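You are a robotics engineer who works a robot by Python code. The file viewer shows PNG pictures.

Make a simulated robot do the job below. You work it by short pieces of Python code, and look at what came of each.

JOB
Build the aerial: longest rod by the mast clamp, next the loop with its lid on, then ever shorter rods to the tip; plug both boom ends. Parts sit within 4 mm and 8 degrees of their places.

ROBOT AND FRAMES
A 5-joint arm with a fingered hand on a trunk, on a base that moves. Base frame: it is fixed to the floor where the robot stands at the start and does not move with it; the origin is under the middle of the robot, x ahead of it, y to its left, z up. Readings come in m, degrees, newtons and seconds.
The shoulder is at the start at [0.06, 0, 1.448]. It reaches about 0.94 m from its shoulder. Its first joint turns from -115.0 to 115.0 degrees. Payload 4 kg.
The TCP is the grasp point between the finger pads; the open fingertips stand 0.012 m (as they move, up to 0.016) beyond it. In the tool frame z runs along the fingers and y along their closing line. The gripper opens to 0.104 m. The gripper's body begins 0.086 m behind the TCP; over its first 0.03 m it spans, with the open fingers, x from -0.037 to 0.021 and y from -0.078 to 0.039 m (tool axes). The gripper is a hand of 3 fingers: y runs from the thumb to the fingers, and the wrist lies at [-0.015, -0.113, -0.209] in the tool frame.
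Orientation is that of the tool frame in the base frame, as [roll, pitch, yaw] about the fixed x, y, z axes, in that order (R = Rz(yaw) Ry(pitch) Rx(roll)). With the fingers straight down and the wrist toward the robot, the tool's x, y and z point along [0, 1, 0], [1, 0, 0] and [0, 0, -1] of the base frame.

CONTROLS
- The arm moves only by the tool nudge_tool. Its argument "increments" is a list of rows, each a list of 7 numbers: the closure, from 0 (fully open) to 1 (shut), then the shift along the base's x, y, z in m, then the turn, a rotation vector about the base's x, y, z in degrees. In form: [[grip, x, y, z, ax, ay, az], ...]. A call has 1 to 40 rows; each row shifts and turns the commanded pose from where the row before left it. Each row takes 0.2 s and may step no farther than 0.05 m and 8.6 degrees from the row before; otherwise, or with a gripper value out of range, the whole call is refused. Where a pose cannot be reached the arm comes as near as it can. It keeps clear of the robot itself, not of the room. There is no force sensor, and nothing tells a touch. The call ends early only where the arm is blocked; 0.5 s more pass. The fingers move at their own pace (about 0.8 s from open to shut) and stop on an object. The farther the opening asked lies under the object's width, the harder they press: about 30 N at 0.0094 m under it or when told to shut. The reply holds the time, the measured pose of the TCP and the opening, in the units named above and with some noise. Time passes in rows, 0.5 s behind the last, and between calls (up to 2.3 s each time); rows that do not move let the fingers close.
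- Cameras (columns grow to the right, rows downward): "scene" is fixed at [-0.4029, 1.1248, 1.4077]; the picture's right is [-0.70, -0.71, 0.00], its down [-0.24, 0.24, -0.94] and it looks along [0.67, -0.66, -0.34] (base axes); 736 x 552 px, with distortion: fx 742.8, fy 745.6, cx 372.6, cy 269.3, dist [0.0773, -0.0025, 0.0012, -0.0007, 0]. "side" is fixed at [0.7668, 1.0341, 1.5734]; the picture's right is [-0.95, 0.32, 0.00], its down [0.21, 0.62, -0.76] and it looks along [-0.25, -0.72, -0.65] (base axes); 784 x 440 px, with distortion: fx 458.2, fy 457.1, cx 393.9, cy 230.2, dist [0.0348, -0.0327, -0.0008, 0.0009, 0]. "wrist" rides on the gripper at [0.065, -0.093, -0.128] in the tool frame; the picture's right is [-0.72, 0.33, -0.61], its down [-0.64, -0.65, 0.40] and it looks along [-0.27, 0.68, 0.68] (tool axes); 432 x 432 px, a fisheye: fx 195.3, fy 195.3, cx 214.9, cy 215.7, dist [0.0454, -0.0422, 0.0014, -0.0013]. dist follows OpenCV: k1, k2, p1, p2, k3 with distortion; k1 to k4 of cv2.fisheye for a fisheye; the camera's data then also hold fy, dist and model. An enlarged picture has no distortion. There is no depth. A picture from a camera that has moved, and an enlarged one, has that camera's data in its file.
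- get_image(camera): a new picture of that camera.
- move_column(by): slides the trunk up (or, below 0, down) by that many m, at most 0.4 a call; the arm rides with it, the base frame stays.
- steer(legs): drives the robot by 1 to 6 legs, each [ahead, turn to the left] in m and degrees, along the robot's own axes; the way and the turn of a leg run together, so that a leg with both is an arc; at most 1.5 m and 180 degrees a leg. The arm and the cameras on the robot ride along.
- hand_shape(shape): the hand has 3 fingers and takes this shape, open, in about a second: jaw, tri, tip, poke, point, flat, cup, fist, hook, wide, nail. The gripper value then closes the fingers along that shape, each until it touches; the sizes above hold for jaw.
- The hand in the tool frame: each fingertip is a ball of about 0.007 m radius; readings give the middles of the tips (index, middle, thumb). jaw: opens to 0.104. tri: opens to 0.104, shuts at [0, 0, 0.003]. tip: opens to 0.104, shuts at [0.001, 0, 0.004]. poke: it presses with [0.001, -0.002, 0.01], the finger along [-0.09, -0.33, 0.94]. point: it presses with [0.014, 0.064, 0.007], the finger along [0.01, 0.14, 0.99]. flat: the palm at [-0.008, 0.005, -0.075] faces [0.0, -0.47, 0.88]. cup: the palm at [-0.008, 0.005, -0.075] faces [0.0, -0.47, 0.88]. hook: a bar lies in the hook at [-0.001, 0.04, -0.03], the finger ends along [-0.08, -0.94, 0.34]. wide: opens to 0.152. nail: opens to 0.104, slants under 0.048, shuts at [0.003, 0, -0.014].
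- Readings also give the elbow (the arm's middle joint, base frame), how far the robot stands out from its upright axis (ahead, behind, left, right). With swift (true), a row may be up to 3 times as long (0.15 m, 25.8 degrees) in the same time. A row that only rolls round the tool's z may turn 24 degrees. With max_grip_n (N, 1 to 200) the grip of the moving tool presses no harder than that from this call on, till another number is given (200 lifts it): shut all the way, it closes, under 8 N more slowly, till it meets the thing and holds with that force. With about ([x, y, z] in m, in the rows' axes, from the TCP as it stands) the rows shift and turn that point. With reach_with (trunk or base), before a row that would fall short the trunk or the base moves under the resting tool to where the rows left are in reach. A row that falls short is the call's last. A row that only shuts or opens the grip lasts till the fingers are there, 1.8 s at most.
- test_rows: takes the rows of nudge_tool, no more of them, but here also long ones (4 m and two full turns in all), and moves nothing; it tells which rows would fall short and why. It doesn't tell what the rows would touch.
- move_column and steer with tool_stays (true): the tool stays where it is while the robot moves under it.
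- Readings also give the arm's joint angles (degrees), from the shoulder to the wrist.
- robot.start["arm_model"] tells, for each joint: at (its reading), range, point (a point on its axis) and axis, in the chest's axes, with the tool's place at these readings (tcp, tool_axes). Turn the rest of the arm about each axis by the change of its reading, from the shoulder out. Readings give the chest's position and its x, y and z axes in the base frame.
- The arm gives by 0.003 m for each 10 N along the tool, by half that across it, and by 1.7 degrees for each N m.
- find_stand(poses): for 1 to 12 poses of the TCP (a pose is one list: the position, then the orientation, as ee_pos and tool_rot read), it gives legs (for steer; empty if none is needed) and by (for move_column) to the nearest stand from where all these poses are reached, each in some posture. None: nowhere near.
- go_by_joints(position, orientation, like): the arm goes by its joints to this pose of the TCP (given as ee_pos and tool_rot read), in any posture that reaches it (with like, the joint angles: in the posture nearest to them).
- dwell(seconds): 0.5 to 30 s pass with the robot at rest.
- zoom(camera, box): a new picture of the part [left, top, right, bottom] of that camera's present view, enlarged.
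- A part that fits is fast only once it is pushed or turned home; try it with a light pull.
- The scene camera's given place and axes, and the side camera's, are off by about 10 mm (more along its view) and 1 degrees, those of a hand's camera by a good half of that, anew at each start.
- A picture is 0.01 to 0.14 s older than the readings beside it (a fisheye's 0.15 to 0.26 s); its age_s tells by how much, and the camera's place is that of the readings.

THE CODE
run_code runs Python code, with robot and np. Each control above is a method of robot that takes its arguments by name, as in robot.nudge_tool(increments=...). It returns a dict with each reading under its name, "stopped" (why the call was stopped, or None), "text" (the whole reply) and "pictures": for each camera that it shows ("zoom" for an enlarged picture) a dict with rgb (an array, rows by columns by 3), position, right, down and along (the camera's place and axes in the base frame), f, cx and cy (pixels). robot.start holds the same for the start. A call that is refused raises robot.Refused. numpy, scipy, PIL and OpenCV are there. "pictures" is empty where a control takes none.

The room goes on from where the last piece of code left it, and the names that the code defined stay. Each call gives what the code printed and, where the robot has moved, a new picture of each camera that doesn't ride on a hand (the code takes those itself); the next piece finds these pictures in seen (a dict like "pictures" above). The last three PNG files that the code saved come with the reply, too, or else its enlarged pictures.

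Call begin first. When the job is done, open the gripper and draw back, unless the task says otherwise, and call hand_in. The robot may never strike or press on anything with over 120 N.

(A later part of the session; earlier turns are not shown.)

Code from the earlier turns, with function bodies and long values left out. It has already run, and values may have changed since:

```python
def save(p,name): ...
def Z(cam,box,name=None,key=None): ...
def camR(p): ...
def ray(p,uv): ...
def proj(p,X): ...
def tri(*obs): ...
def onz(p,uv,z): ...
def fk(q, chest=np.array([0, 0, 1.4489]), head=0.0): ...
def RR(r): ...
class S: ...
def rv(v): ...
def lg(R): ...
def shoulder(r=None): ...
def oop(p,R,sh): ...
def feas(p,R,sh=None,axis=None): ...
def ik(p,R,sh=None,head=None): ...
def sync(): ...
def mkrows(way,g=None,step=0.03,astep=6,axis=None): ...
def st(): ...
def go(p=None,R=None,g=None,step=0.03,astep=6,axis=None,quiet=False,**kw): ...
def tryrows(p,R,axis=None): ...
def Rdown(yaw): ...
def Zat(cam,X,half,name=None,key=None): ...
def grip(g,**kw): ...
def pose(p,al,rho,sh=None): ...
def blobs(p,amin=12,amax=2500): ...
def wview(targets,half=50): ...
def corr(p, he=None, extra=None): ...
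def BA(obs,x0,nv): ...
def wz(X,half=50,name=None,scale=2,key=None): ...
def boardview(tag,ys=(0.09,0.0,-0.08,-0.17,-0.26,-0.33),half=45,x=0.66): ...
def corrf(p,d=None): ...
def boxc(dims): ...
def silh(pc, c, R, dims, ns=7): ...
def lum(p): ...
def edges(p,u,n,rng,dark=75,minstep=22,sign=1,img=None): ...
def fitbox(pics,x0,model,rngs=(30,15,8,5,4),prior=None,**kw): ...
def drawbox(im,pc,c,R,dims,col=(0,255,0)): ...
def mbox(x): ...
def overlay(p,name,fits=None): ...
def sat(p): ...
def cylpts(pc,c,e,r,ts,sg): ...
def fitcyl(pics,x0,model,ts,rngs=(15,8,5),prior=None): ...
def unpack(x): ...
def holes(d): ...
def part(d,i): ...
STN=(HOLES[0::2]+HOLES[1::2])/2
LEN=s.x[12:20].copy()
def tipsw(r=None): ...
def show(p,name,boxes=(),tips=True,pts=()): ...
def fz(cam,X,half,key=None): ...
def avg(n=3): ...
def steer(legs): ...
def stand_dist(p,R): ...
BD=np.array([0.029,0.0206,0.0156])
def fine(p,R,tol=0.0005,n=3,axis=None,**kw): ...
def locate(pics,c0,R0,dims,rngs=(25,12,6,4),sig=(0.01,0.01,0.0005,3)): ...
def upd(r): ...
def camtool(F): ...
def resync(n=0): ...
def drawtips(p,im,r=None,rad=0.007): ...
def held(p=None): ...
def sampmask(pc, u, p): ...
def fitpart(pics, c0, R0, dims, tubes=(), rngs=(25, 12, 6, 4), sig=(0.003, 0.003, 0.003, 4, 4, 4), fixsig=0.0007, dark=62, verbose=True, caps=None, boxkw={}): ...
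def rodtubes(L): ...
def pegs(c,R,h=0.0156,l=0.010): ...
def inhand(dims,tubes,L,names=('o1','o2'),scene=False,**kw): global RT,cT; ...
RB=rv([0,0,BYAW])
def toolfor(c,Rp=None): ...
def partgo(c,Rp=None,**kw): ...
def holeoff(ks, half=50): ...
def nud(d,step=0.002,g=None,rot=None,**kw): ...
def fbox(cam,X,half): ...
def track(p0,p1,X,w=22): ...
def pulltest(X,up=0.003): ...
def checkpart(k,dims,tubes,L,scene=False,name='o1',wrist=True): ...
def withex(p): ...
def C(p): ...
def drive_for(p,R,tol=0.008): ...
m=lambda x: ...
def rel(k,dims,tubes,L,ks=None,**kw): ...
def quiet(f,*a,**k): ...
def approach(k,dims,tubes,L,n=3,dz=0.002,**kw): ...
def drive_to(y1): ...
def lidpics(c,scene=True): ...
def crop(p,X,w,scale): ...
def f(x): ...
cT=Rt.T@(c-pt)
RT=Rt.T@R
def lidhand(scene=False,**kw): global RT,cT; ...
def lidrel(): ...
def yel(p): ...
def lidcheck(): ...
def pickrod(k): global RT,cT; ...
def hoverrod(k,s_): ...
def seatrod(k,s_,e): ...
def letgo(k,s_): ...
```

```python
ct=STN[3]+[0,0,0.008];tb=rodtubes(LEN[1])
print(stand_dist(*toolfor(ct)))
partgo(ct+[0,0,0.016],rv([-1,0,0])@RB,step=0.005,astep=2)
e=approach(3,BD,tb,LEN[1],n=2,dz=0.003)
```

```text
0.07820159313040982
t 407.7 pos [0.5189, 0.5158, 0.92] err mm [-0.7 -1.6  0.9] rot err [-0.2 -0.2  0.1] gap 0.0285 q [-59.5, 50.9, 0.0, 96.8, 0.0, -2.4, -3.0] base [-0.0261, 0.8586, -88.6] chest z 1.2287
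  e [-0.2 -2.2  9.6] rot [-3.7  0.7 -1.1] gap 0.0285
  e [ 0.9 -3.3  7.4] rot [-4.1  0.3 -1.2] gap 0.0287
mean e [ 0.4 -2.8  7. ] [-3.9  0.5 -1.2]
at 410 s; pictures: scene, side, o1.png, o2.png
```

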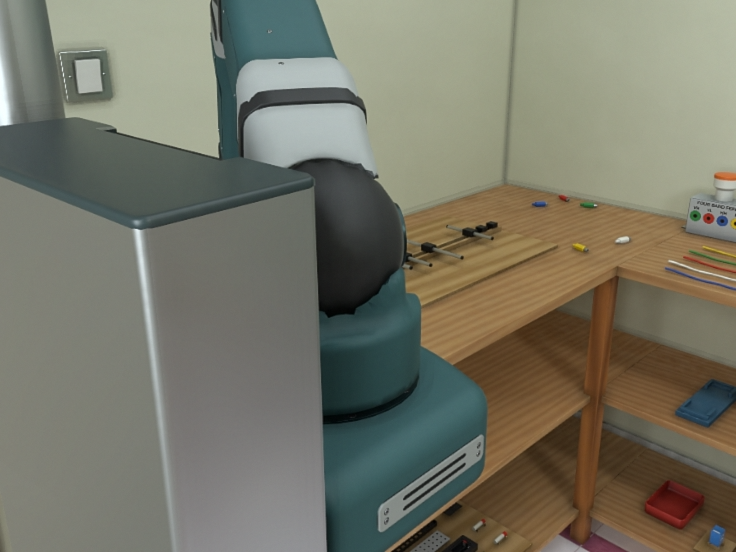

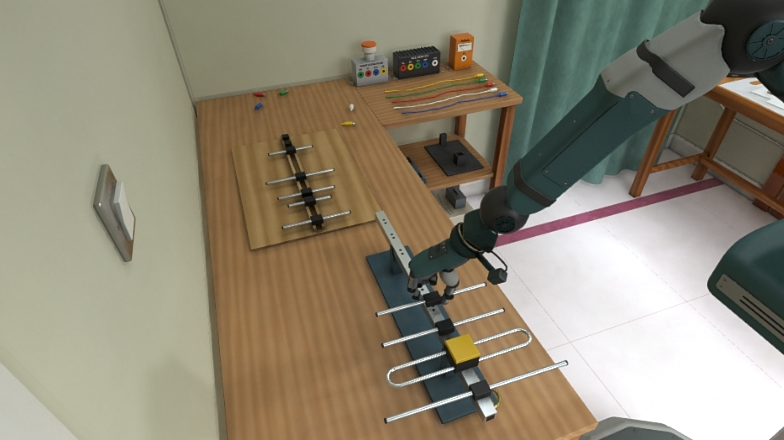

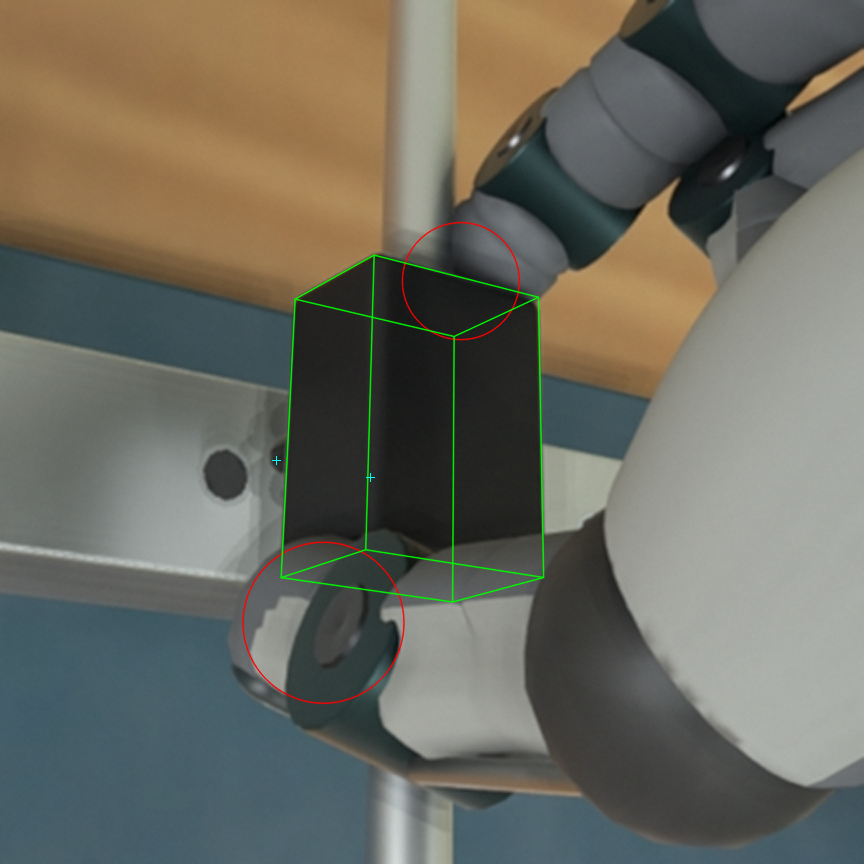

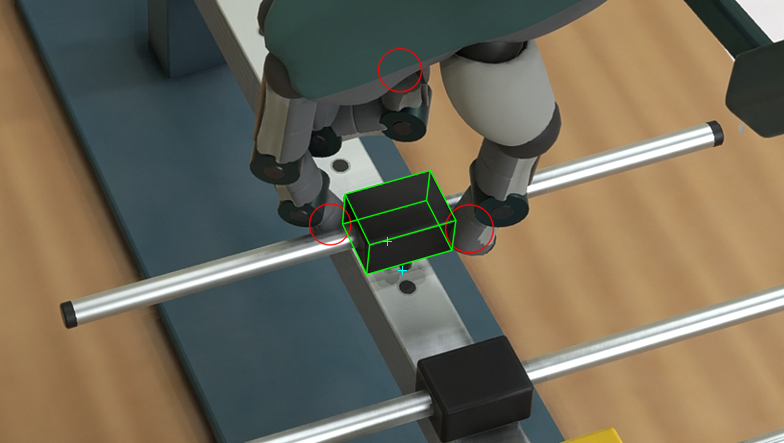

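```python
def realign(k,s_):
    L=LEN[k];tb=rodtubes(L);ct=STN[s_]+[0,0,0.008]
    go(S.p+[0,0,0.05],step=0.015,quiet=True);resync()
    drive_for(*toolfor(ct))
    partgo(ct+[0,0,0.045],step=0.02,quiet=True);e=rel(s_,BD,tb,L)
    partgo(ct+[0,0,0.019],step=0.01,quiet=True)
    return approach(s_,BD,tb,L,n=3,dz=0.003)
e=realign(1,3)
```

```text
base [-0.027, 0.771, -88.5] tcp [0.5233 0.4309 0.9674]
stand error 0.0006
fit d mm [ 0.2 -0.4 -0.2] deg [ 2.   2.8 -2.3] sd [0.2  0.26 0.39 1.48 0.56 0.41] cams [-0.3  0.8 -0.7  0.   0.   0. ] n 233 med 0.34
cT mm [ 0.1 -1.4  2.8] part rot vs boom [ 2.2  2.9 -2.6]
holes [(np.int64(6), [0.8, -0.8]), (np.int64(7), [0.8, -0.9]), (np.int64(6), [0.7, -0.9]), (np.int64(7), [0.7, -1.0])]
peg tips minus holes mm: wrist [-1.5  1.4 37.7] side [-1.   1.4 37. ] gap 0.0287
  e [ 1.2  0.4 11.7] rot [-1.4 -1.   0.8] gap 0.0287
  e [ 0.6 -1.4  7.2] rot [-1.1 -1.1  0.8] gap 0.0287
  e [ 0.1 -1.8  4.3] rot [-1.7 -1.4  1. ] gap 0.0287
mean e [ 0.6 -0.9  4.7] [-1.4 -1.2  0.9]
at 419 s; pictures: scene, side, o1.png, o2.png
```

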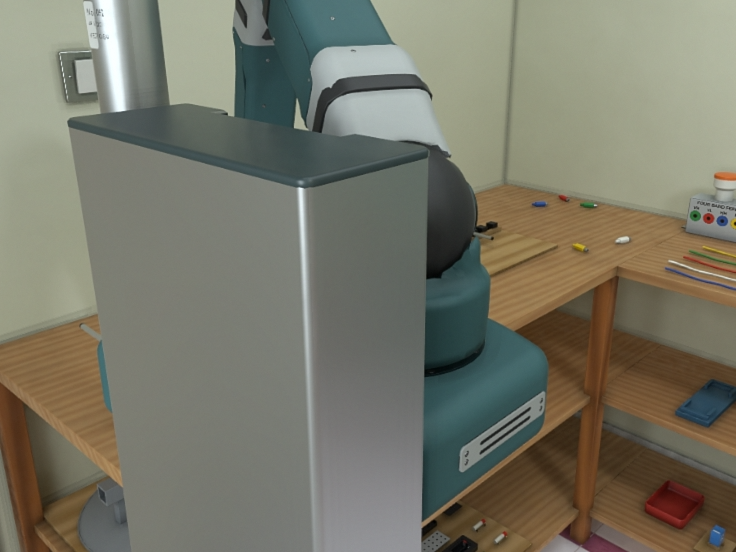

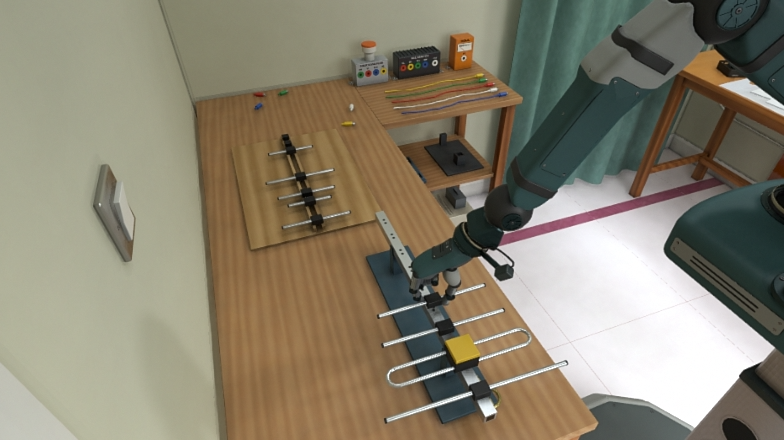

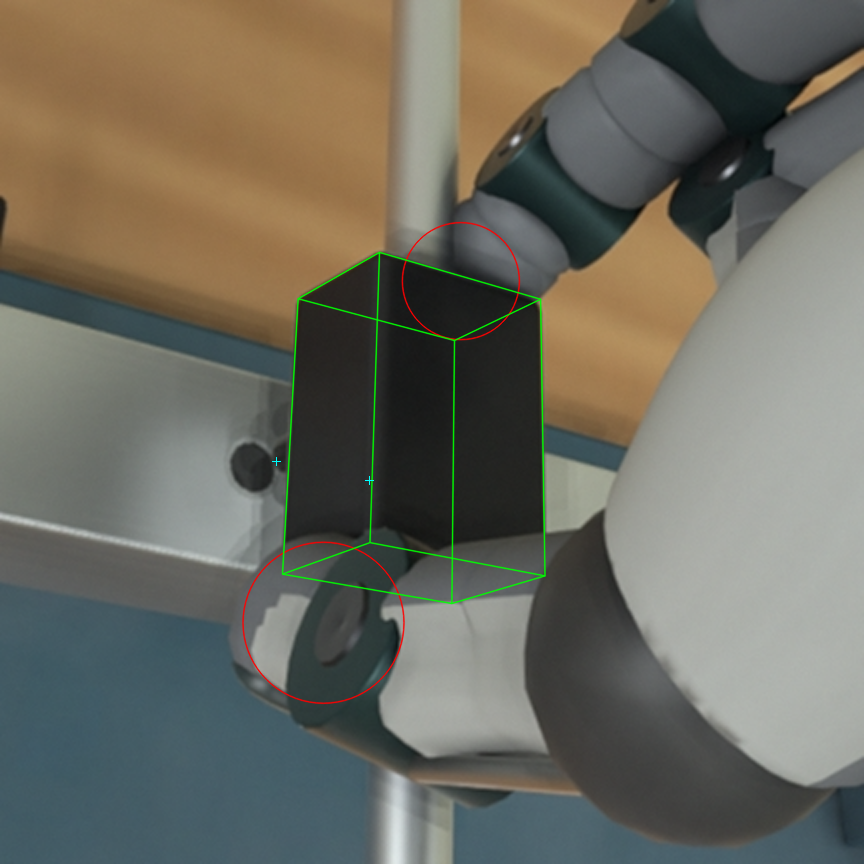

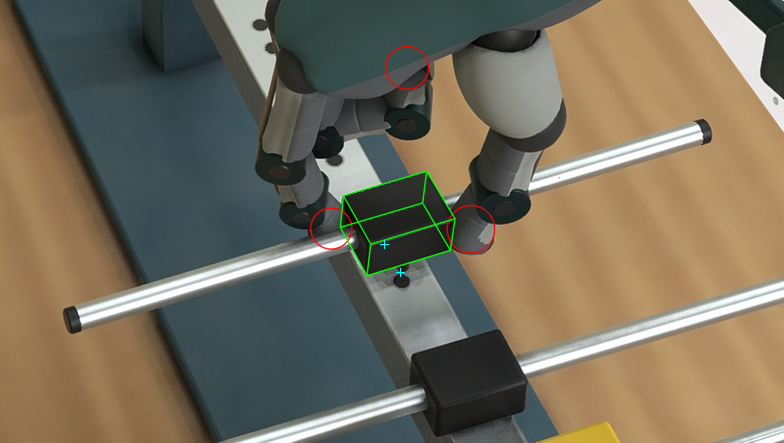

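```python
ok=seatrod(1,3,e);print(ok)
if ok: letgo(1,3)
```

```text
half in [ 0.2  0.  -3.2] [-1.2 -1.9  1. ]
down [ 0.3 -0.4 -7.7] [-1.8 -1.7  1.2]
pressed [ 0.4 -1.3 -8.6] [-2.3 -1.6  1.2] slid 1.6
pull: end (array([0.2, 0.3]), -0.16, 1.0) block (array([ 1.4, -0.4]), 0.26, 1.01) tcp [ 0.6 -1.   1.6]
True
fit d mm [1.3 0.5 0.7] deg [-1.1  0.1 -0.2] sd [0.18 0.26 0.41 1.56 0.64 0.41] cams [-0.8  0.1  0.1  0.   0.   0. ] n 245 med 0.4
sits: off mm [1.3 0.5 0.7] deg [-1.1  0.1 -0.2]
at 434 s; pictures: scene, side, o2.png, o1.png
```

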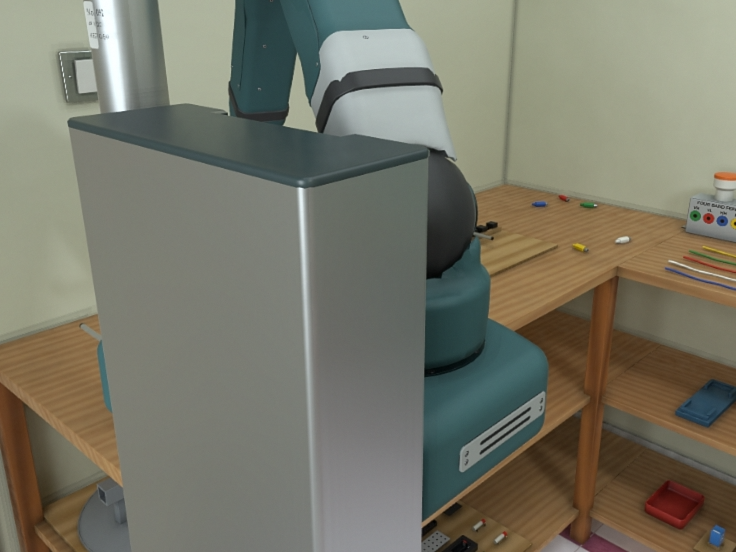

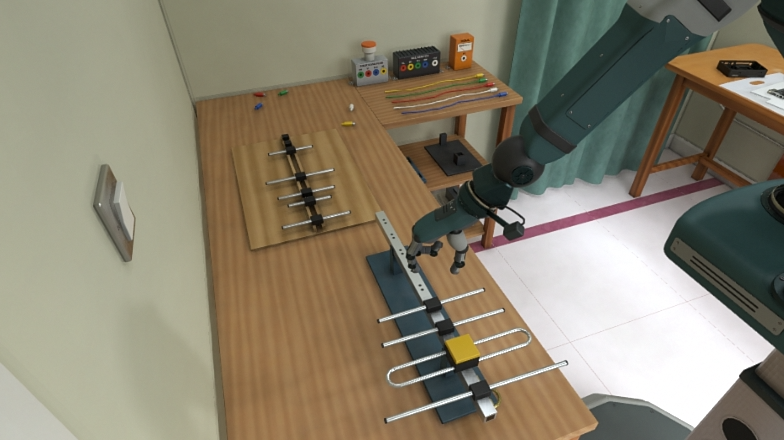

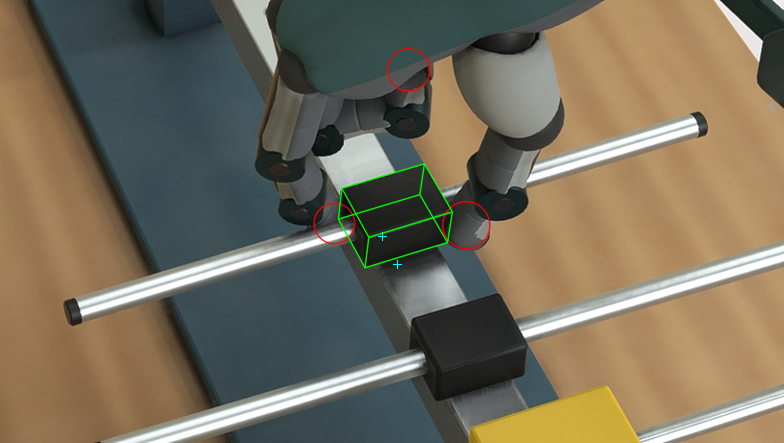

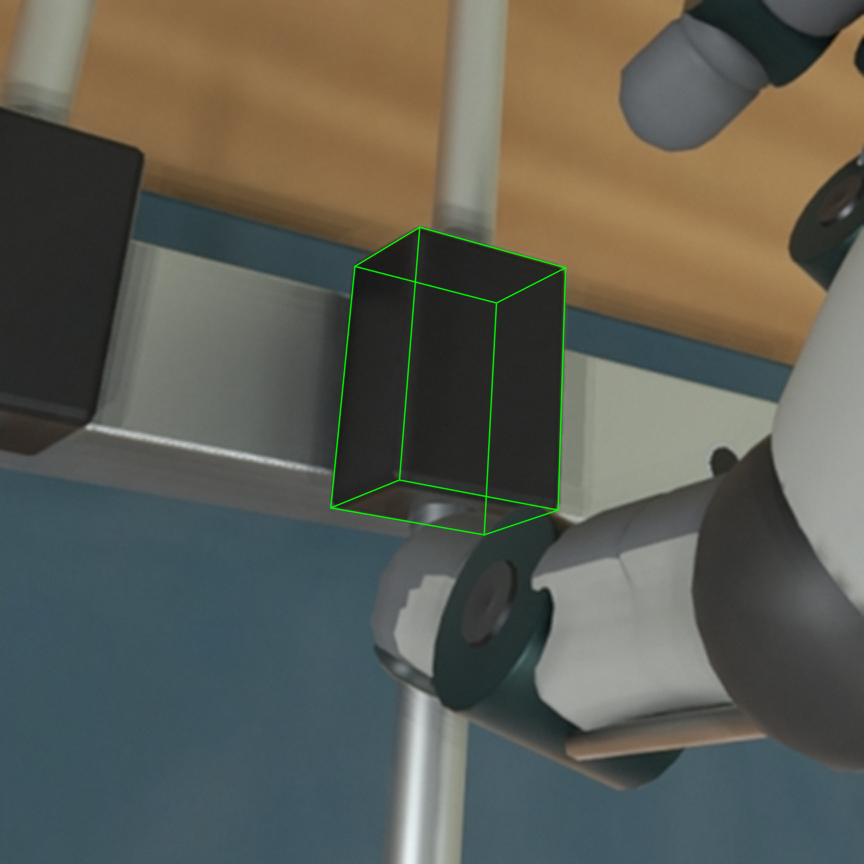

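```python
_grip=grip
def grip(g,**kw):
    if kw.get('max_grip_n')==22:kw['max_grip_n']=16
    return _grip(g,**kw)
def hoverrod(k,s_):
    L=LEN[k];tb=rodtubes(L);ct=STN[s_]+[0,0,0.008]
    go(S.p+[-0.13*np.cos(np.radians(26)),0.13*np.sin(np.radians(26)),0.0],quiet=True);resync()
    drive_for(*toolfor(ct))
    partgo(ct+[0,0,0.055],step=0.02,quiet=True);e=rel(s_,BD,tb,L)
    if abs(stand_dist(*toolfor(ct)))>0.025:
        drive_for(*toolfor(ct));partgo(ct+[0,0,0.045],step=0.02,quiet=True);e=rel(s_,BD,tb,L)
    partgo(ct+[0,0,0.019],step=0.01,quiet=True)
    return approach(s_,BD,tb,L,n=3,dz=0.003)
if pickrod(5): e=hoverrod(5,4)
```

```text
base [-0.0097, 0.2572, -88.6] tcp [0.5336 0.0036 1.002 ]
stand error -0.0007
fit d mm [ 1.2  1.  -0. ] deg [-0.  0.  0.] sd [0.22 0.3  0.46 0.2  0.16 0.13] cams [-0.9 -0.4  0.6  0.   0.   0. ] n 196 med 0.26
at grip mm [ 0.2 -0.3 -0.1]
gap 0.0282 [-0.0003  0.0196  0.0038 -0.0005 -0.0236  0.0029]
fit d mm [-1.1 -1.7  1. ] deg [-0.6  0.5 -1.6] sd [0.24 0.31 0.39 1.26 0.22 0.19] cams [ 0.1 -0.4  0.6  0.   0.   0. ] n 207 med 0.32
cT mm [-0.5 -0.9  3.5] part rot vs boom [-0.5  0.5 -1.8]
base [-0.0221, 0.7458, -89.0] tcp [0.5328 0.427  0.9787]
stand error 0.0075
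fit d mm [ 0.3  0.8 -0. ] deg [ 0.8  0.2 -0.2] sd [0.24 0.29 0.39 1.56 0.71 0.57] cams [-0.1 -0.4  0.3  0.   0.   0. ] n 198 med 0.29
cT mm [ 0.3 -1.   3.5] part rot vs boom [ 0.5  0.4 -0.6]
holes [(np.int64(8), [-0.9, 0.7]), (np.int64(9), [-0.9, 0.7]), (np.int64(8), [-0.9, 0.6]), (np.int64(9), [-0.9, 0.7])]
peg tips minus holes mm: wrist [-0.2  0.6 47. ] side [-1.2  0.9 47.3] gap 0.0282
  e [ 0.5 -0.4 12.2] rot [-0.3 -0.5  0.2] gap 0.0282
  e [ 0.6 -0.5 10. ] rot [-1.2 -1.5  0.9] gap 0.0282
  e [ 0.1 -0.6  6.3] rot [-2.1 -2.1  1.4] gap 0.0282
mean e [ 0.4 -0.5  6.5] [-1.2 -1.4  0.8]
at 463 s; pictures: scene, side, o3.png, o1.png, o2.png
```

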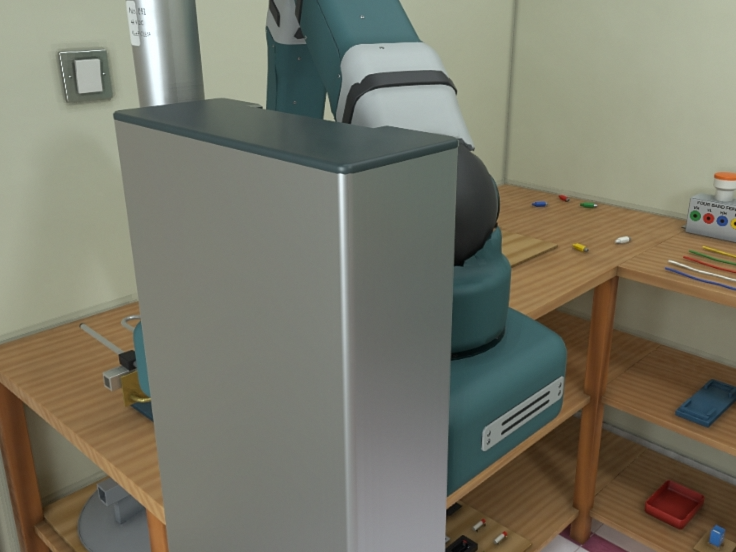

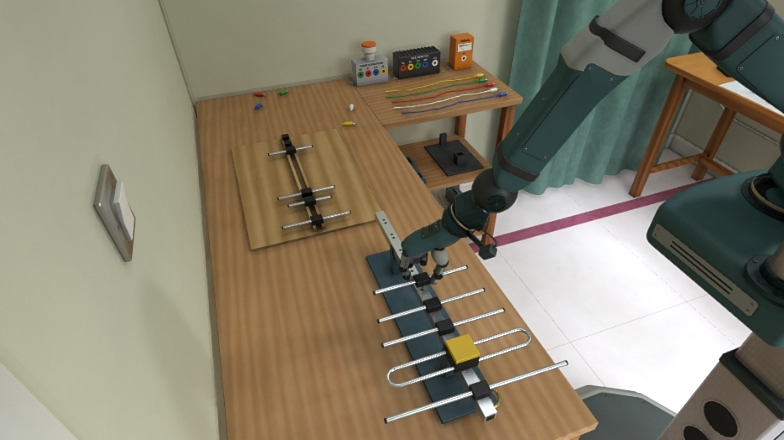

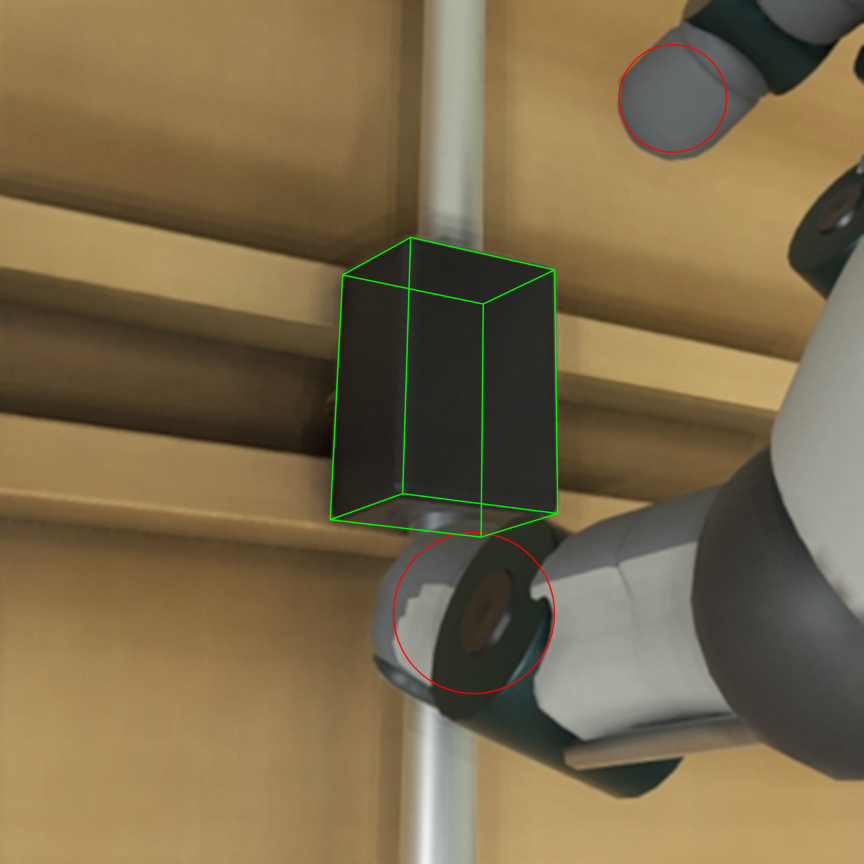

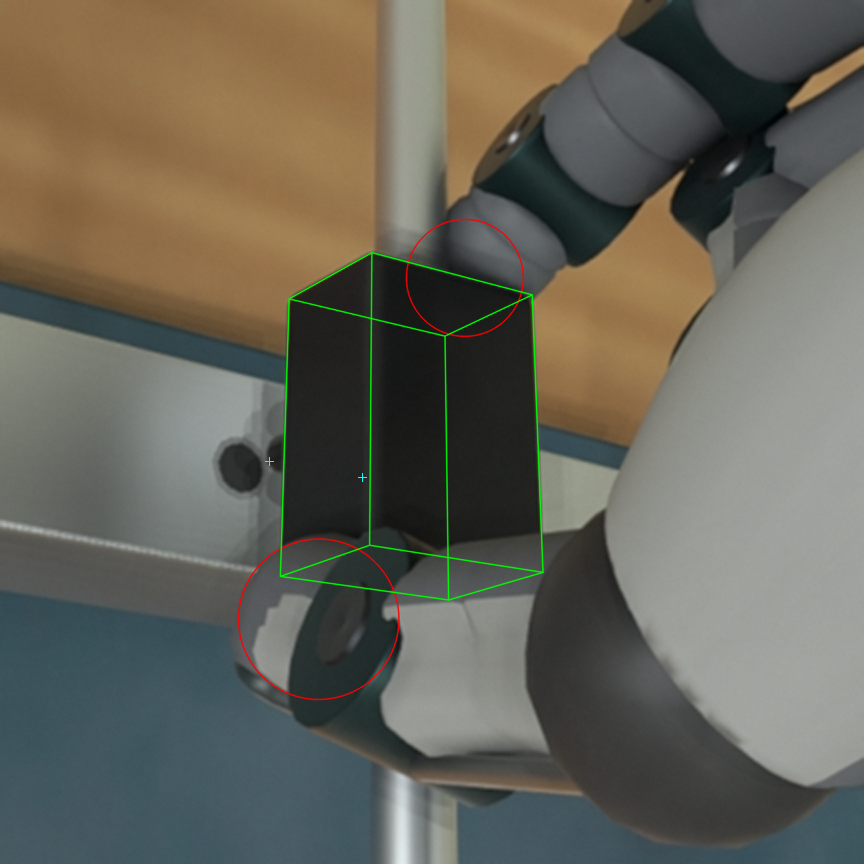

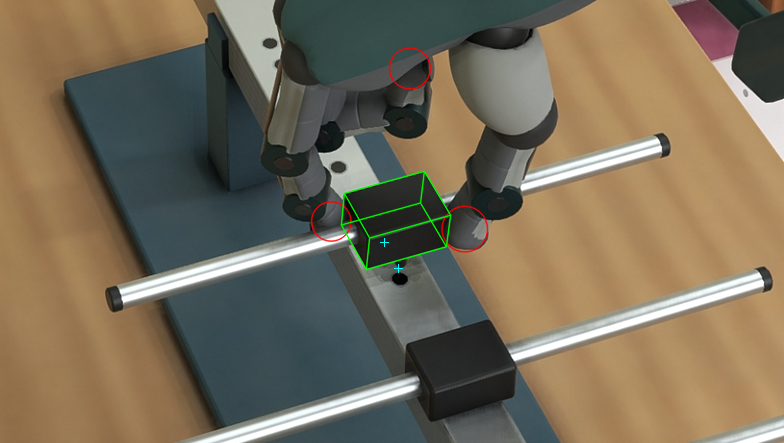

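```python
ok=seatrod(5,4,e);print(ok)
if ok: letgo(5,4)
```

```text
half in [ 0.4 -0.3 -4.7] [-2.1 -2.7  1.7]
down [ 0.8 -1.8 -9. ] [-2.5 -2.5  2.5]
pressed [ 1.   0.3 -7.6] [-3.2 -3.3  3.2] slid 1.9
pull: end (array([0.1, 0.2]), -0.09, 1.0) block (array([-1.4,  0.4]), -0.25, 1.01) tcp [-0.6 -0.1  1.2]
True
fit d mm [-0.   0.   0.4] deg [-1.3  0.5  0.3] sd [0.16 0.24 0.36 1.29 0.64 0.45] cams [ 0.   0.2 -0.2  0.   0.   0. ] n 231 med 0.3
sits: off mm [-0.   0.   0.4] deg [-1.3  0.5  0.3]
at 479 s; pictures: scene, side, o2.png, o1.png
```

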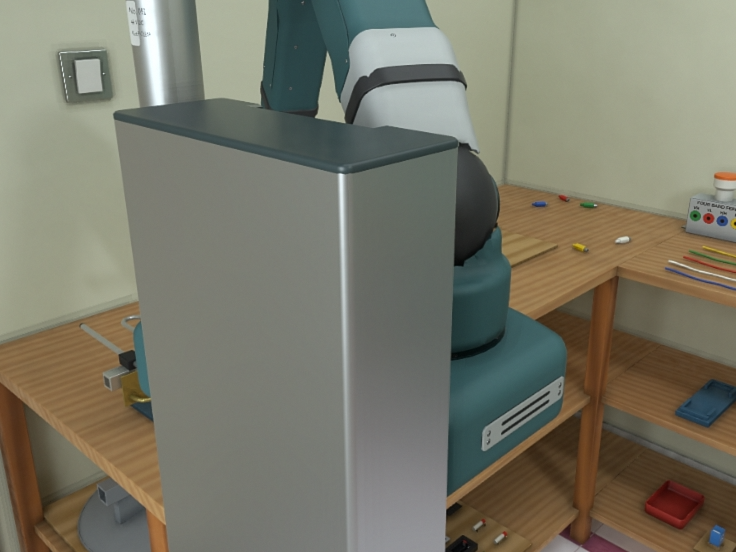

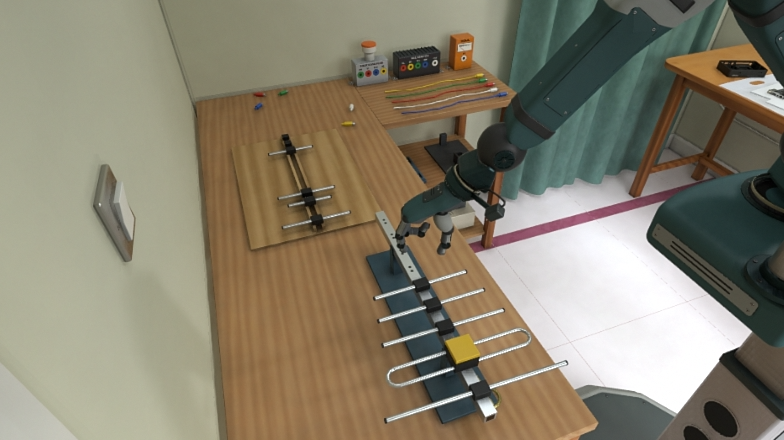

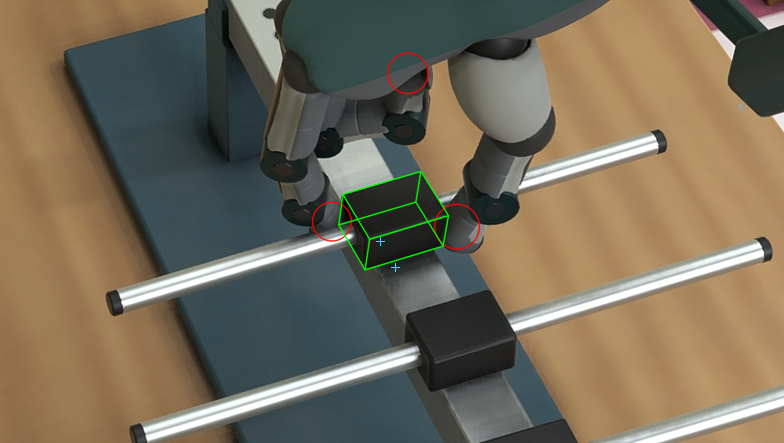

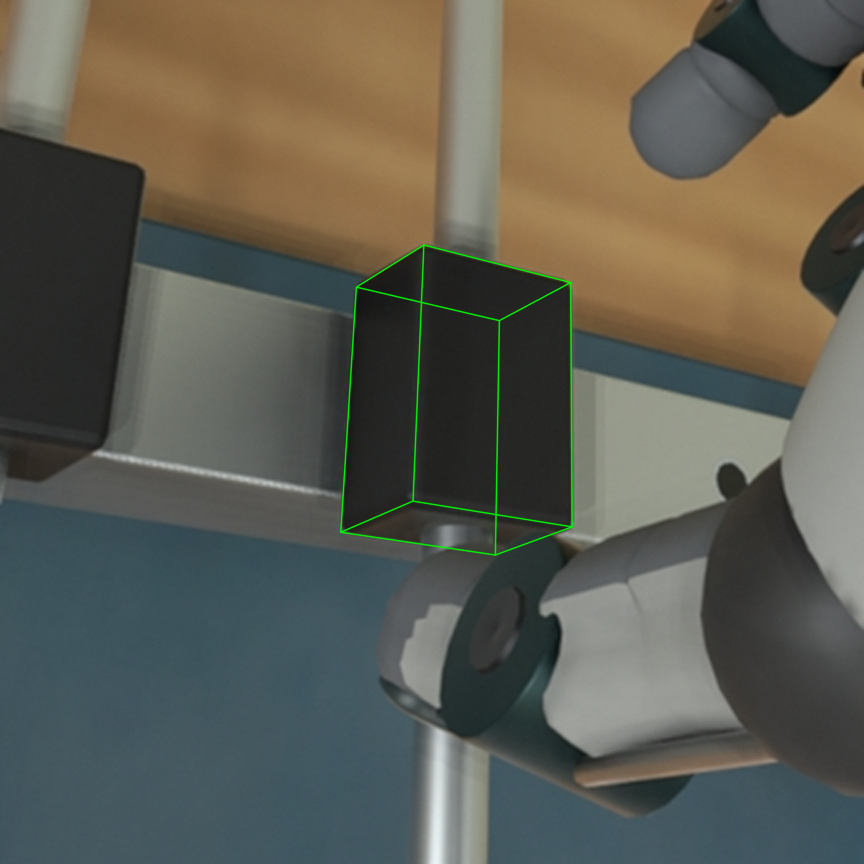

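```python
_rel=rel
def rel(k,dims,tubes,L,**kw):
    kw.setdefault('sig',(.002,.002,.002,0.8,0.4,3));return _rel(k,dims,tubes,L,**kw)
if pickrod(0): e=hoverrod(0,5)
```

```text
base [-0.0173, 0.4744, -89.1] tcp [0.5239 0.1974 0.9996]
stand error 0.0039
fit d mm [ 0.2  1.3 -0.2] deg [-0.   0.   0.1] sd [0.21 0.3  0.46 0.2  0.17 0.14] cams [ 0.1 -0.5  0.5  0.   0.   0. ] n 208 med 0.19
at grip mm [ 2.   1.2 -0.7]
gap 0.028 [ 0.0002  0.0213  0.0038  0.0006 -0.0246  0.0029]
fit d mm [ 2.  -2.2  1.3] deg [ 1.6 -1.4  3. ] sd [0.17 0.39 0.49 1.47 0.33 0.3 ] cams [-0.3 -0.2  0.3  0.   0.   0. ] n 180 med 0.45
cT mm [0.4 2.  3.2] part rot vs boom [ 1.6 -1.3  2.7]
base [-0.0227, 0.7786, -89.1] tcp [0.5413 0.4643 0.9777]
stand error -0.0064
fit d mm [ 1.  -0.2 -0.7] deg [-0.  -0.1 -1.4] sd [0.16 0.38 0.45 0.76 0.37 0.33] cams [ 0.   0.6 -0.6  0.   0.   0. ] n 173 med 0.43
cT mm [0.7 3.  3.9] part rot vs boom [ 0.1 -0.3 -1.3]
holes [(np.int64(10), [-0.4, -0.5]), (np.int64(11), [-0.3, -0.6]), (np.int64(10), [-0.4, -0.5]), (np.int64(11), [-0.4, -0.6])]
peg tips minus holes mm: wrist [-0.3  0.9 46.7] side [-0.6  0.9 46.1] gap 0.0273
  e [ 1.3  0.1 11. ] rot [-0.2  0.1 -0.2] gap 0.0273
  e [0.8 0.2 8. ] rot [-0.3 -0.1 -0.1] gap 0.0273
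  e [1.  0.  5.7] rot [-0.3 -0.3  0.1] gap 0.0273
mean e [1.  0.1 5.2] [-0.3 -0.1 -0. ]
at 506 s; pictures: scene, side, o3.png, o1.png, o2.png
```

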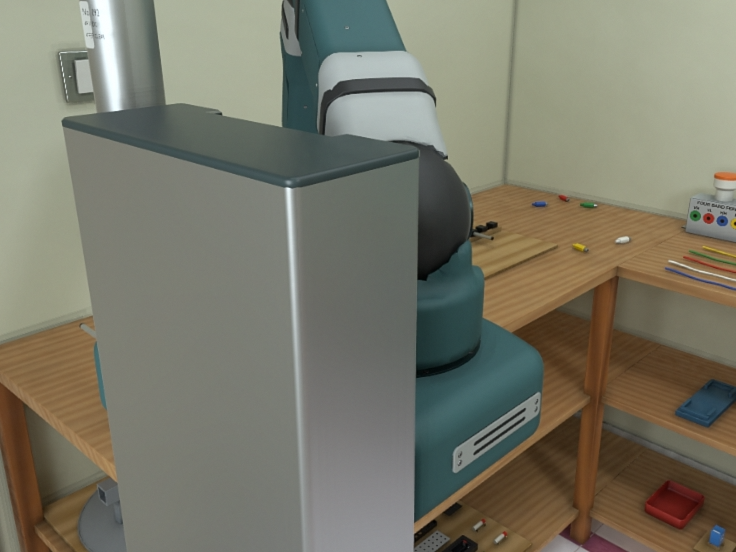

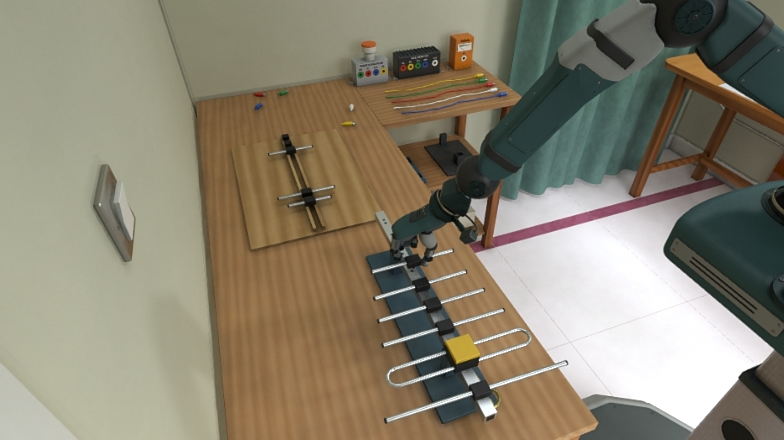

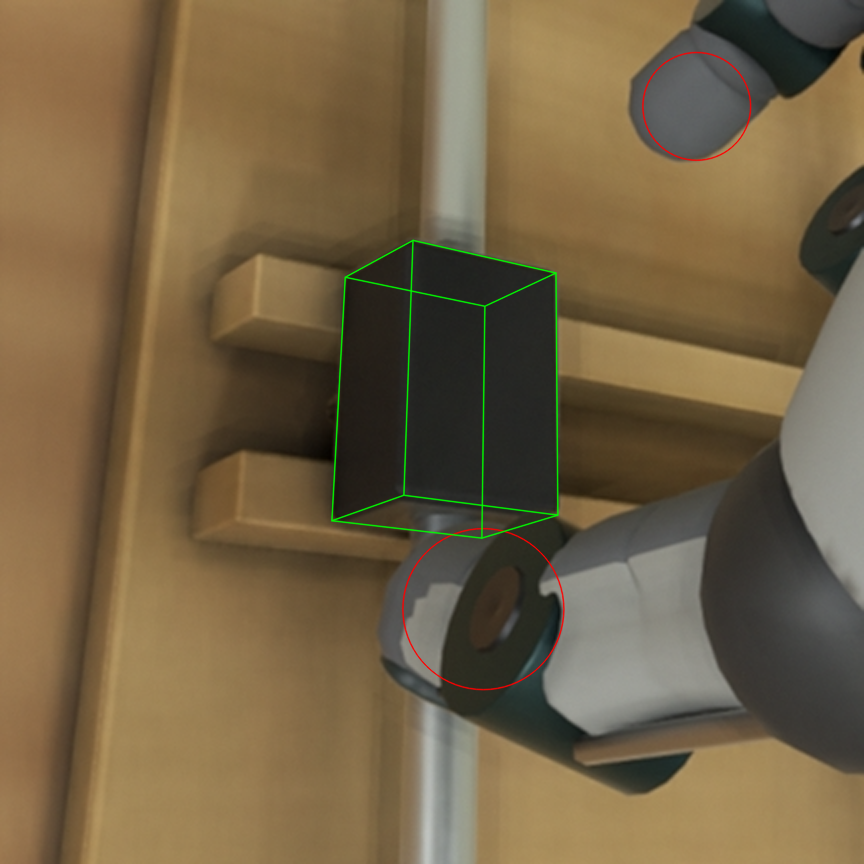

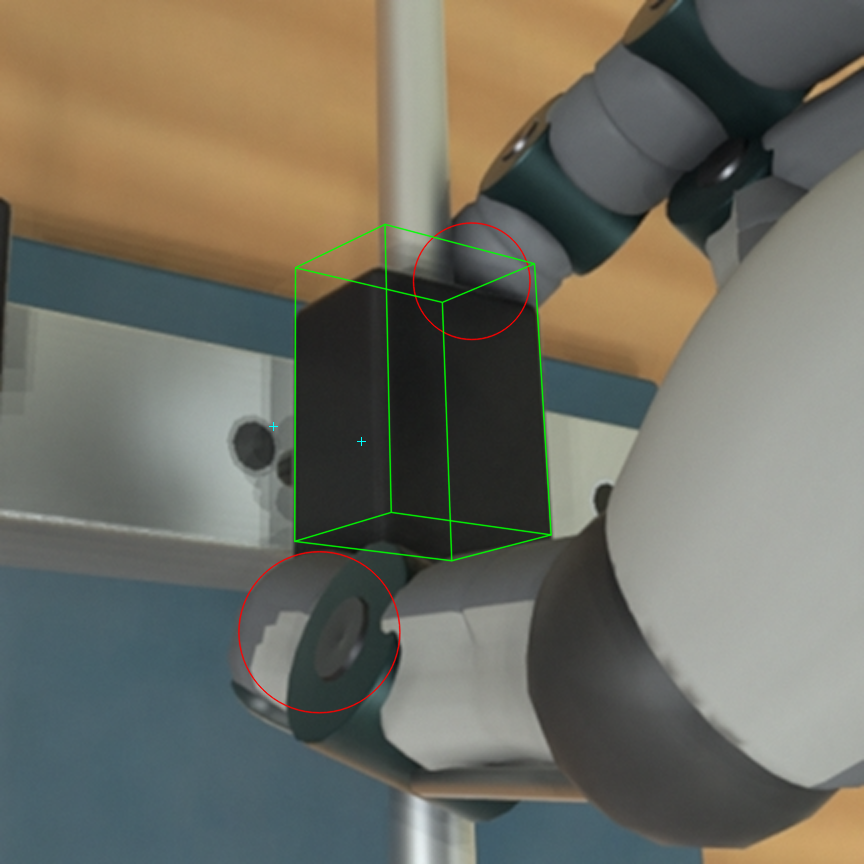

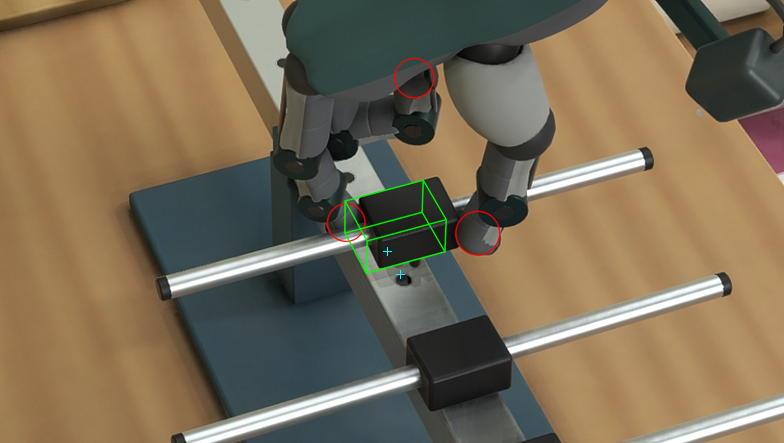

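```python
cT=cT+RT@np.array([-0.0045,0,0])
tb=rodtubes(LEN[0]);nud([0,0,0.005])
e=rel(5,BD,tb,LEN[0],sig=(.002,.002,.002,1.5,1.5,3))
nud([-e[0],-e[1],0])
e=approach(5,BD,tb,LEN[0],n=3,dz=0.002)
```

```text
fit d mm [-0.4  0.3  0.3] deg [-0.7  0.1 -0.2] sd [0.22 0.33 0.4  1.25 0.81 0.71] cams [-0.5 -0.6  0.7  0.   0.   0. ] n 183 med 0.28
cT mm [-1.3 -1.5  3.7] part rot vs boom [-1.  -0.2 -0. ]
holes [(np.int64(10), [-0.2, 1.4]), (np.int64(10), [-0.2, 1.4])]
peg tips minus holes mm: wrist [-2.7 -0.8  9.4] side [-3.4  0.1 10.1] gap 0.0273
  e [-0.4 -1.3  9.5] rot [-1.3 -0.2 -0. ] gap 0.0273
  e [-0.7 -1.6  7.7] rot [-1.6 -0.1 -0.1] gap 0.0273
  e [-0.9  0.1  5.8] rot [-1.7 -0.2  0.3] gap 0.0273
mean e [-0.7 -0.9  5.7] [-1.5 -0.2  0. ]
at 511 s; pictures: scene, side, o1.png, o2.png
```

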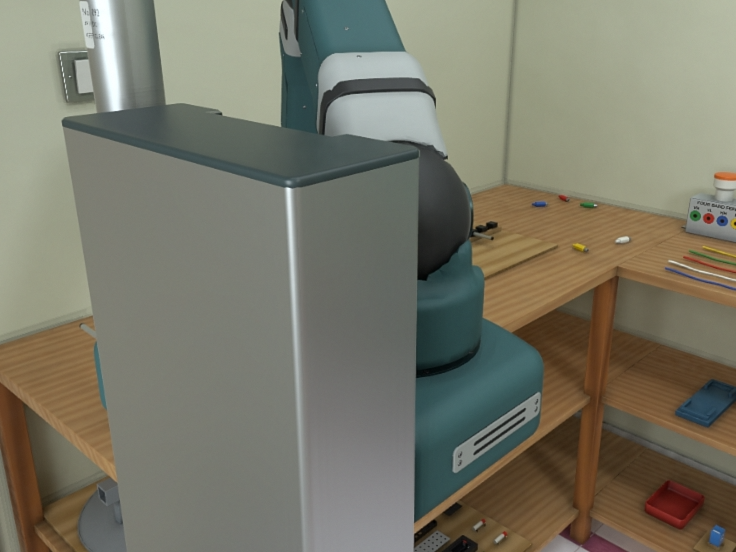

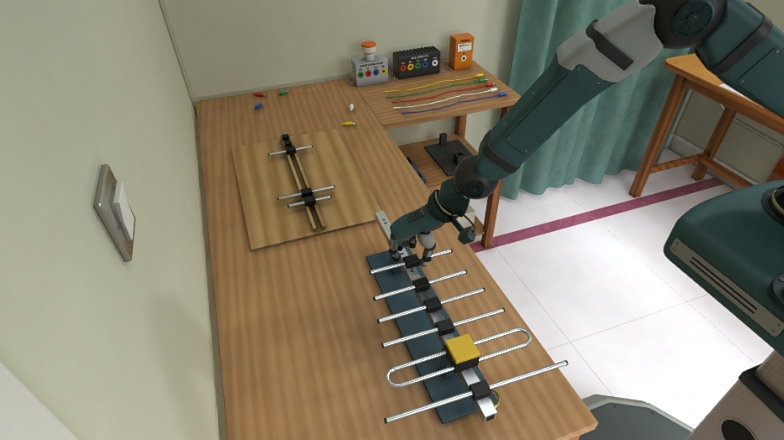

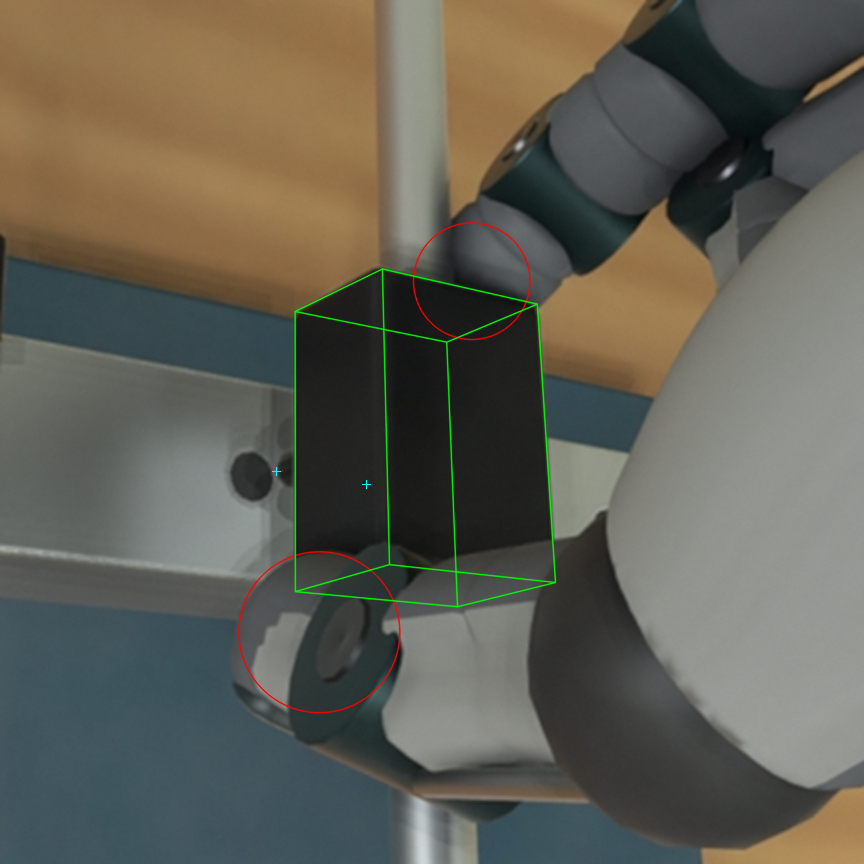

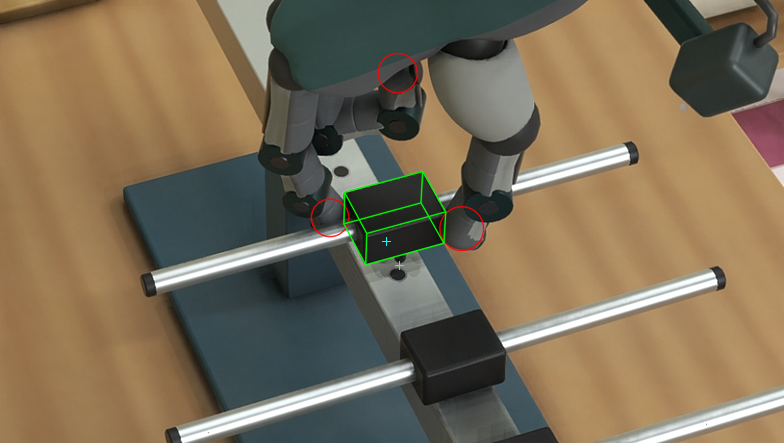

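```python
ok=seatrod(0,5,e);print(ok)
if ok: letgo(0,5)
```

```text
half in [ 0.   0.1 -3.5] [-2.  -0.3  0.8]
down [ 0.2  0.1 -7.6] [-2.2 -0.2  1. ]
pressed [ 0.4 -0.5 -8.3] [-2.5 -0.6  0.3] slid 1.2
pull: end (array([-0.1, -0.3]), 0.16, 1.0) block (array([-1.6,  0.4]), -0.23, 1.01) tcp [-0.4  0.6  0.7]
True
fit d mm [-0.   1.4 -0.1] deg [-0.8  0.4 -0.6] sd [0.17 0.32 0.46 1.67 0.6  0.45] cams [-0.1 -0.6  0.6  0.   0.   0. ] n 213 med 0.24
sits: off mm [-0.   1.4 -0.1] deg [-0.8  0.4 -0.6]
at 526 s; pictures: scene, side, o2.png, o1.png
```

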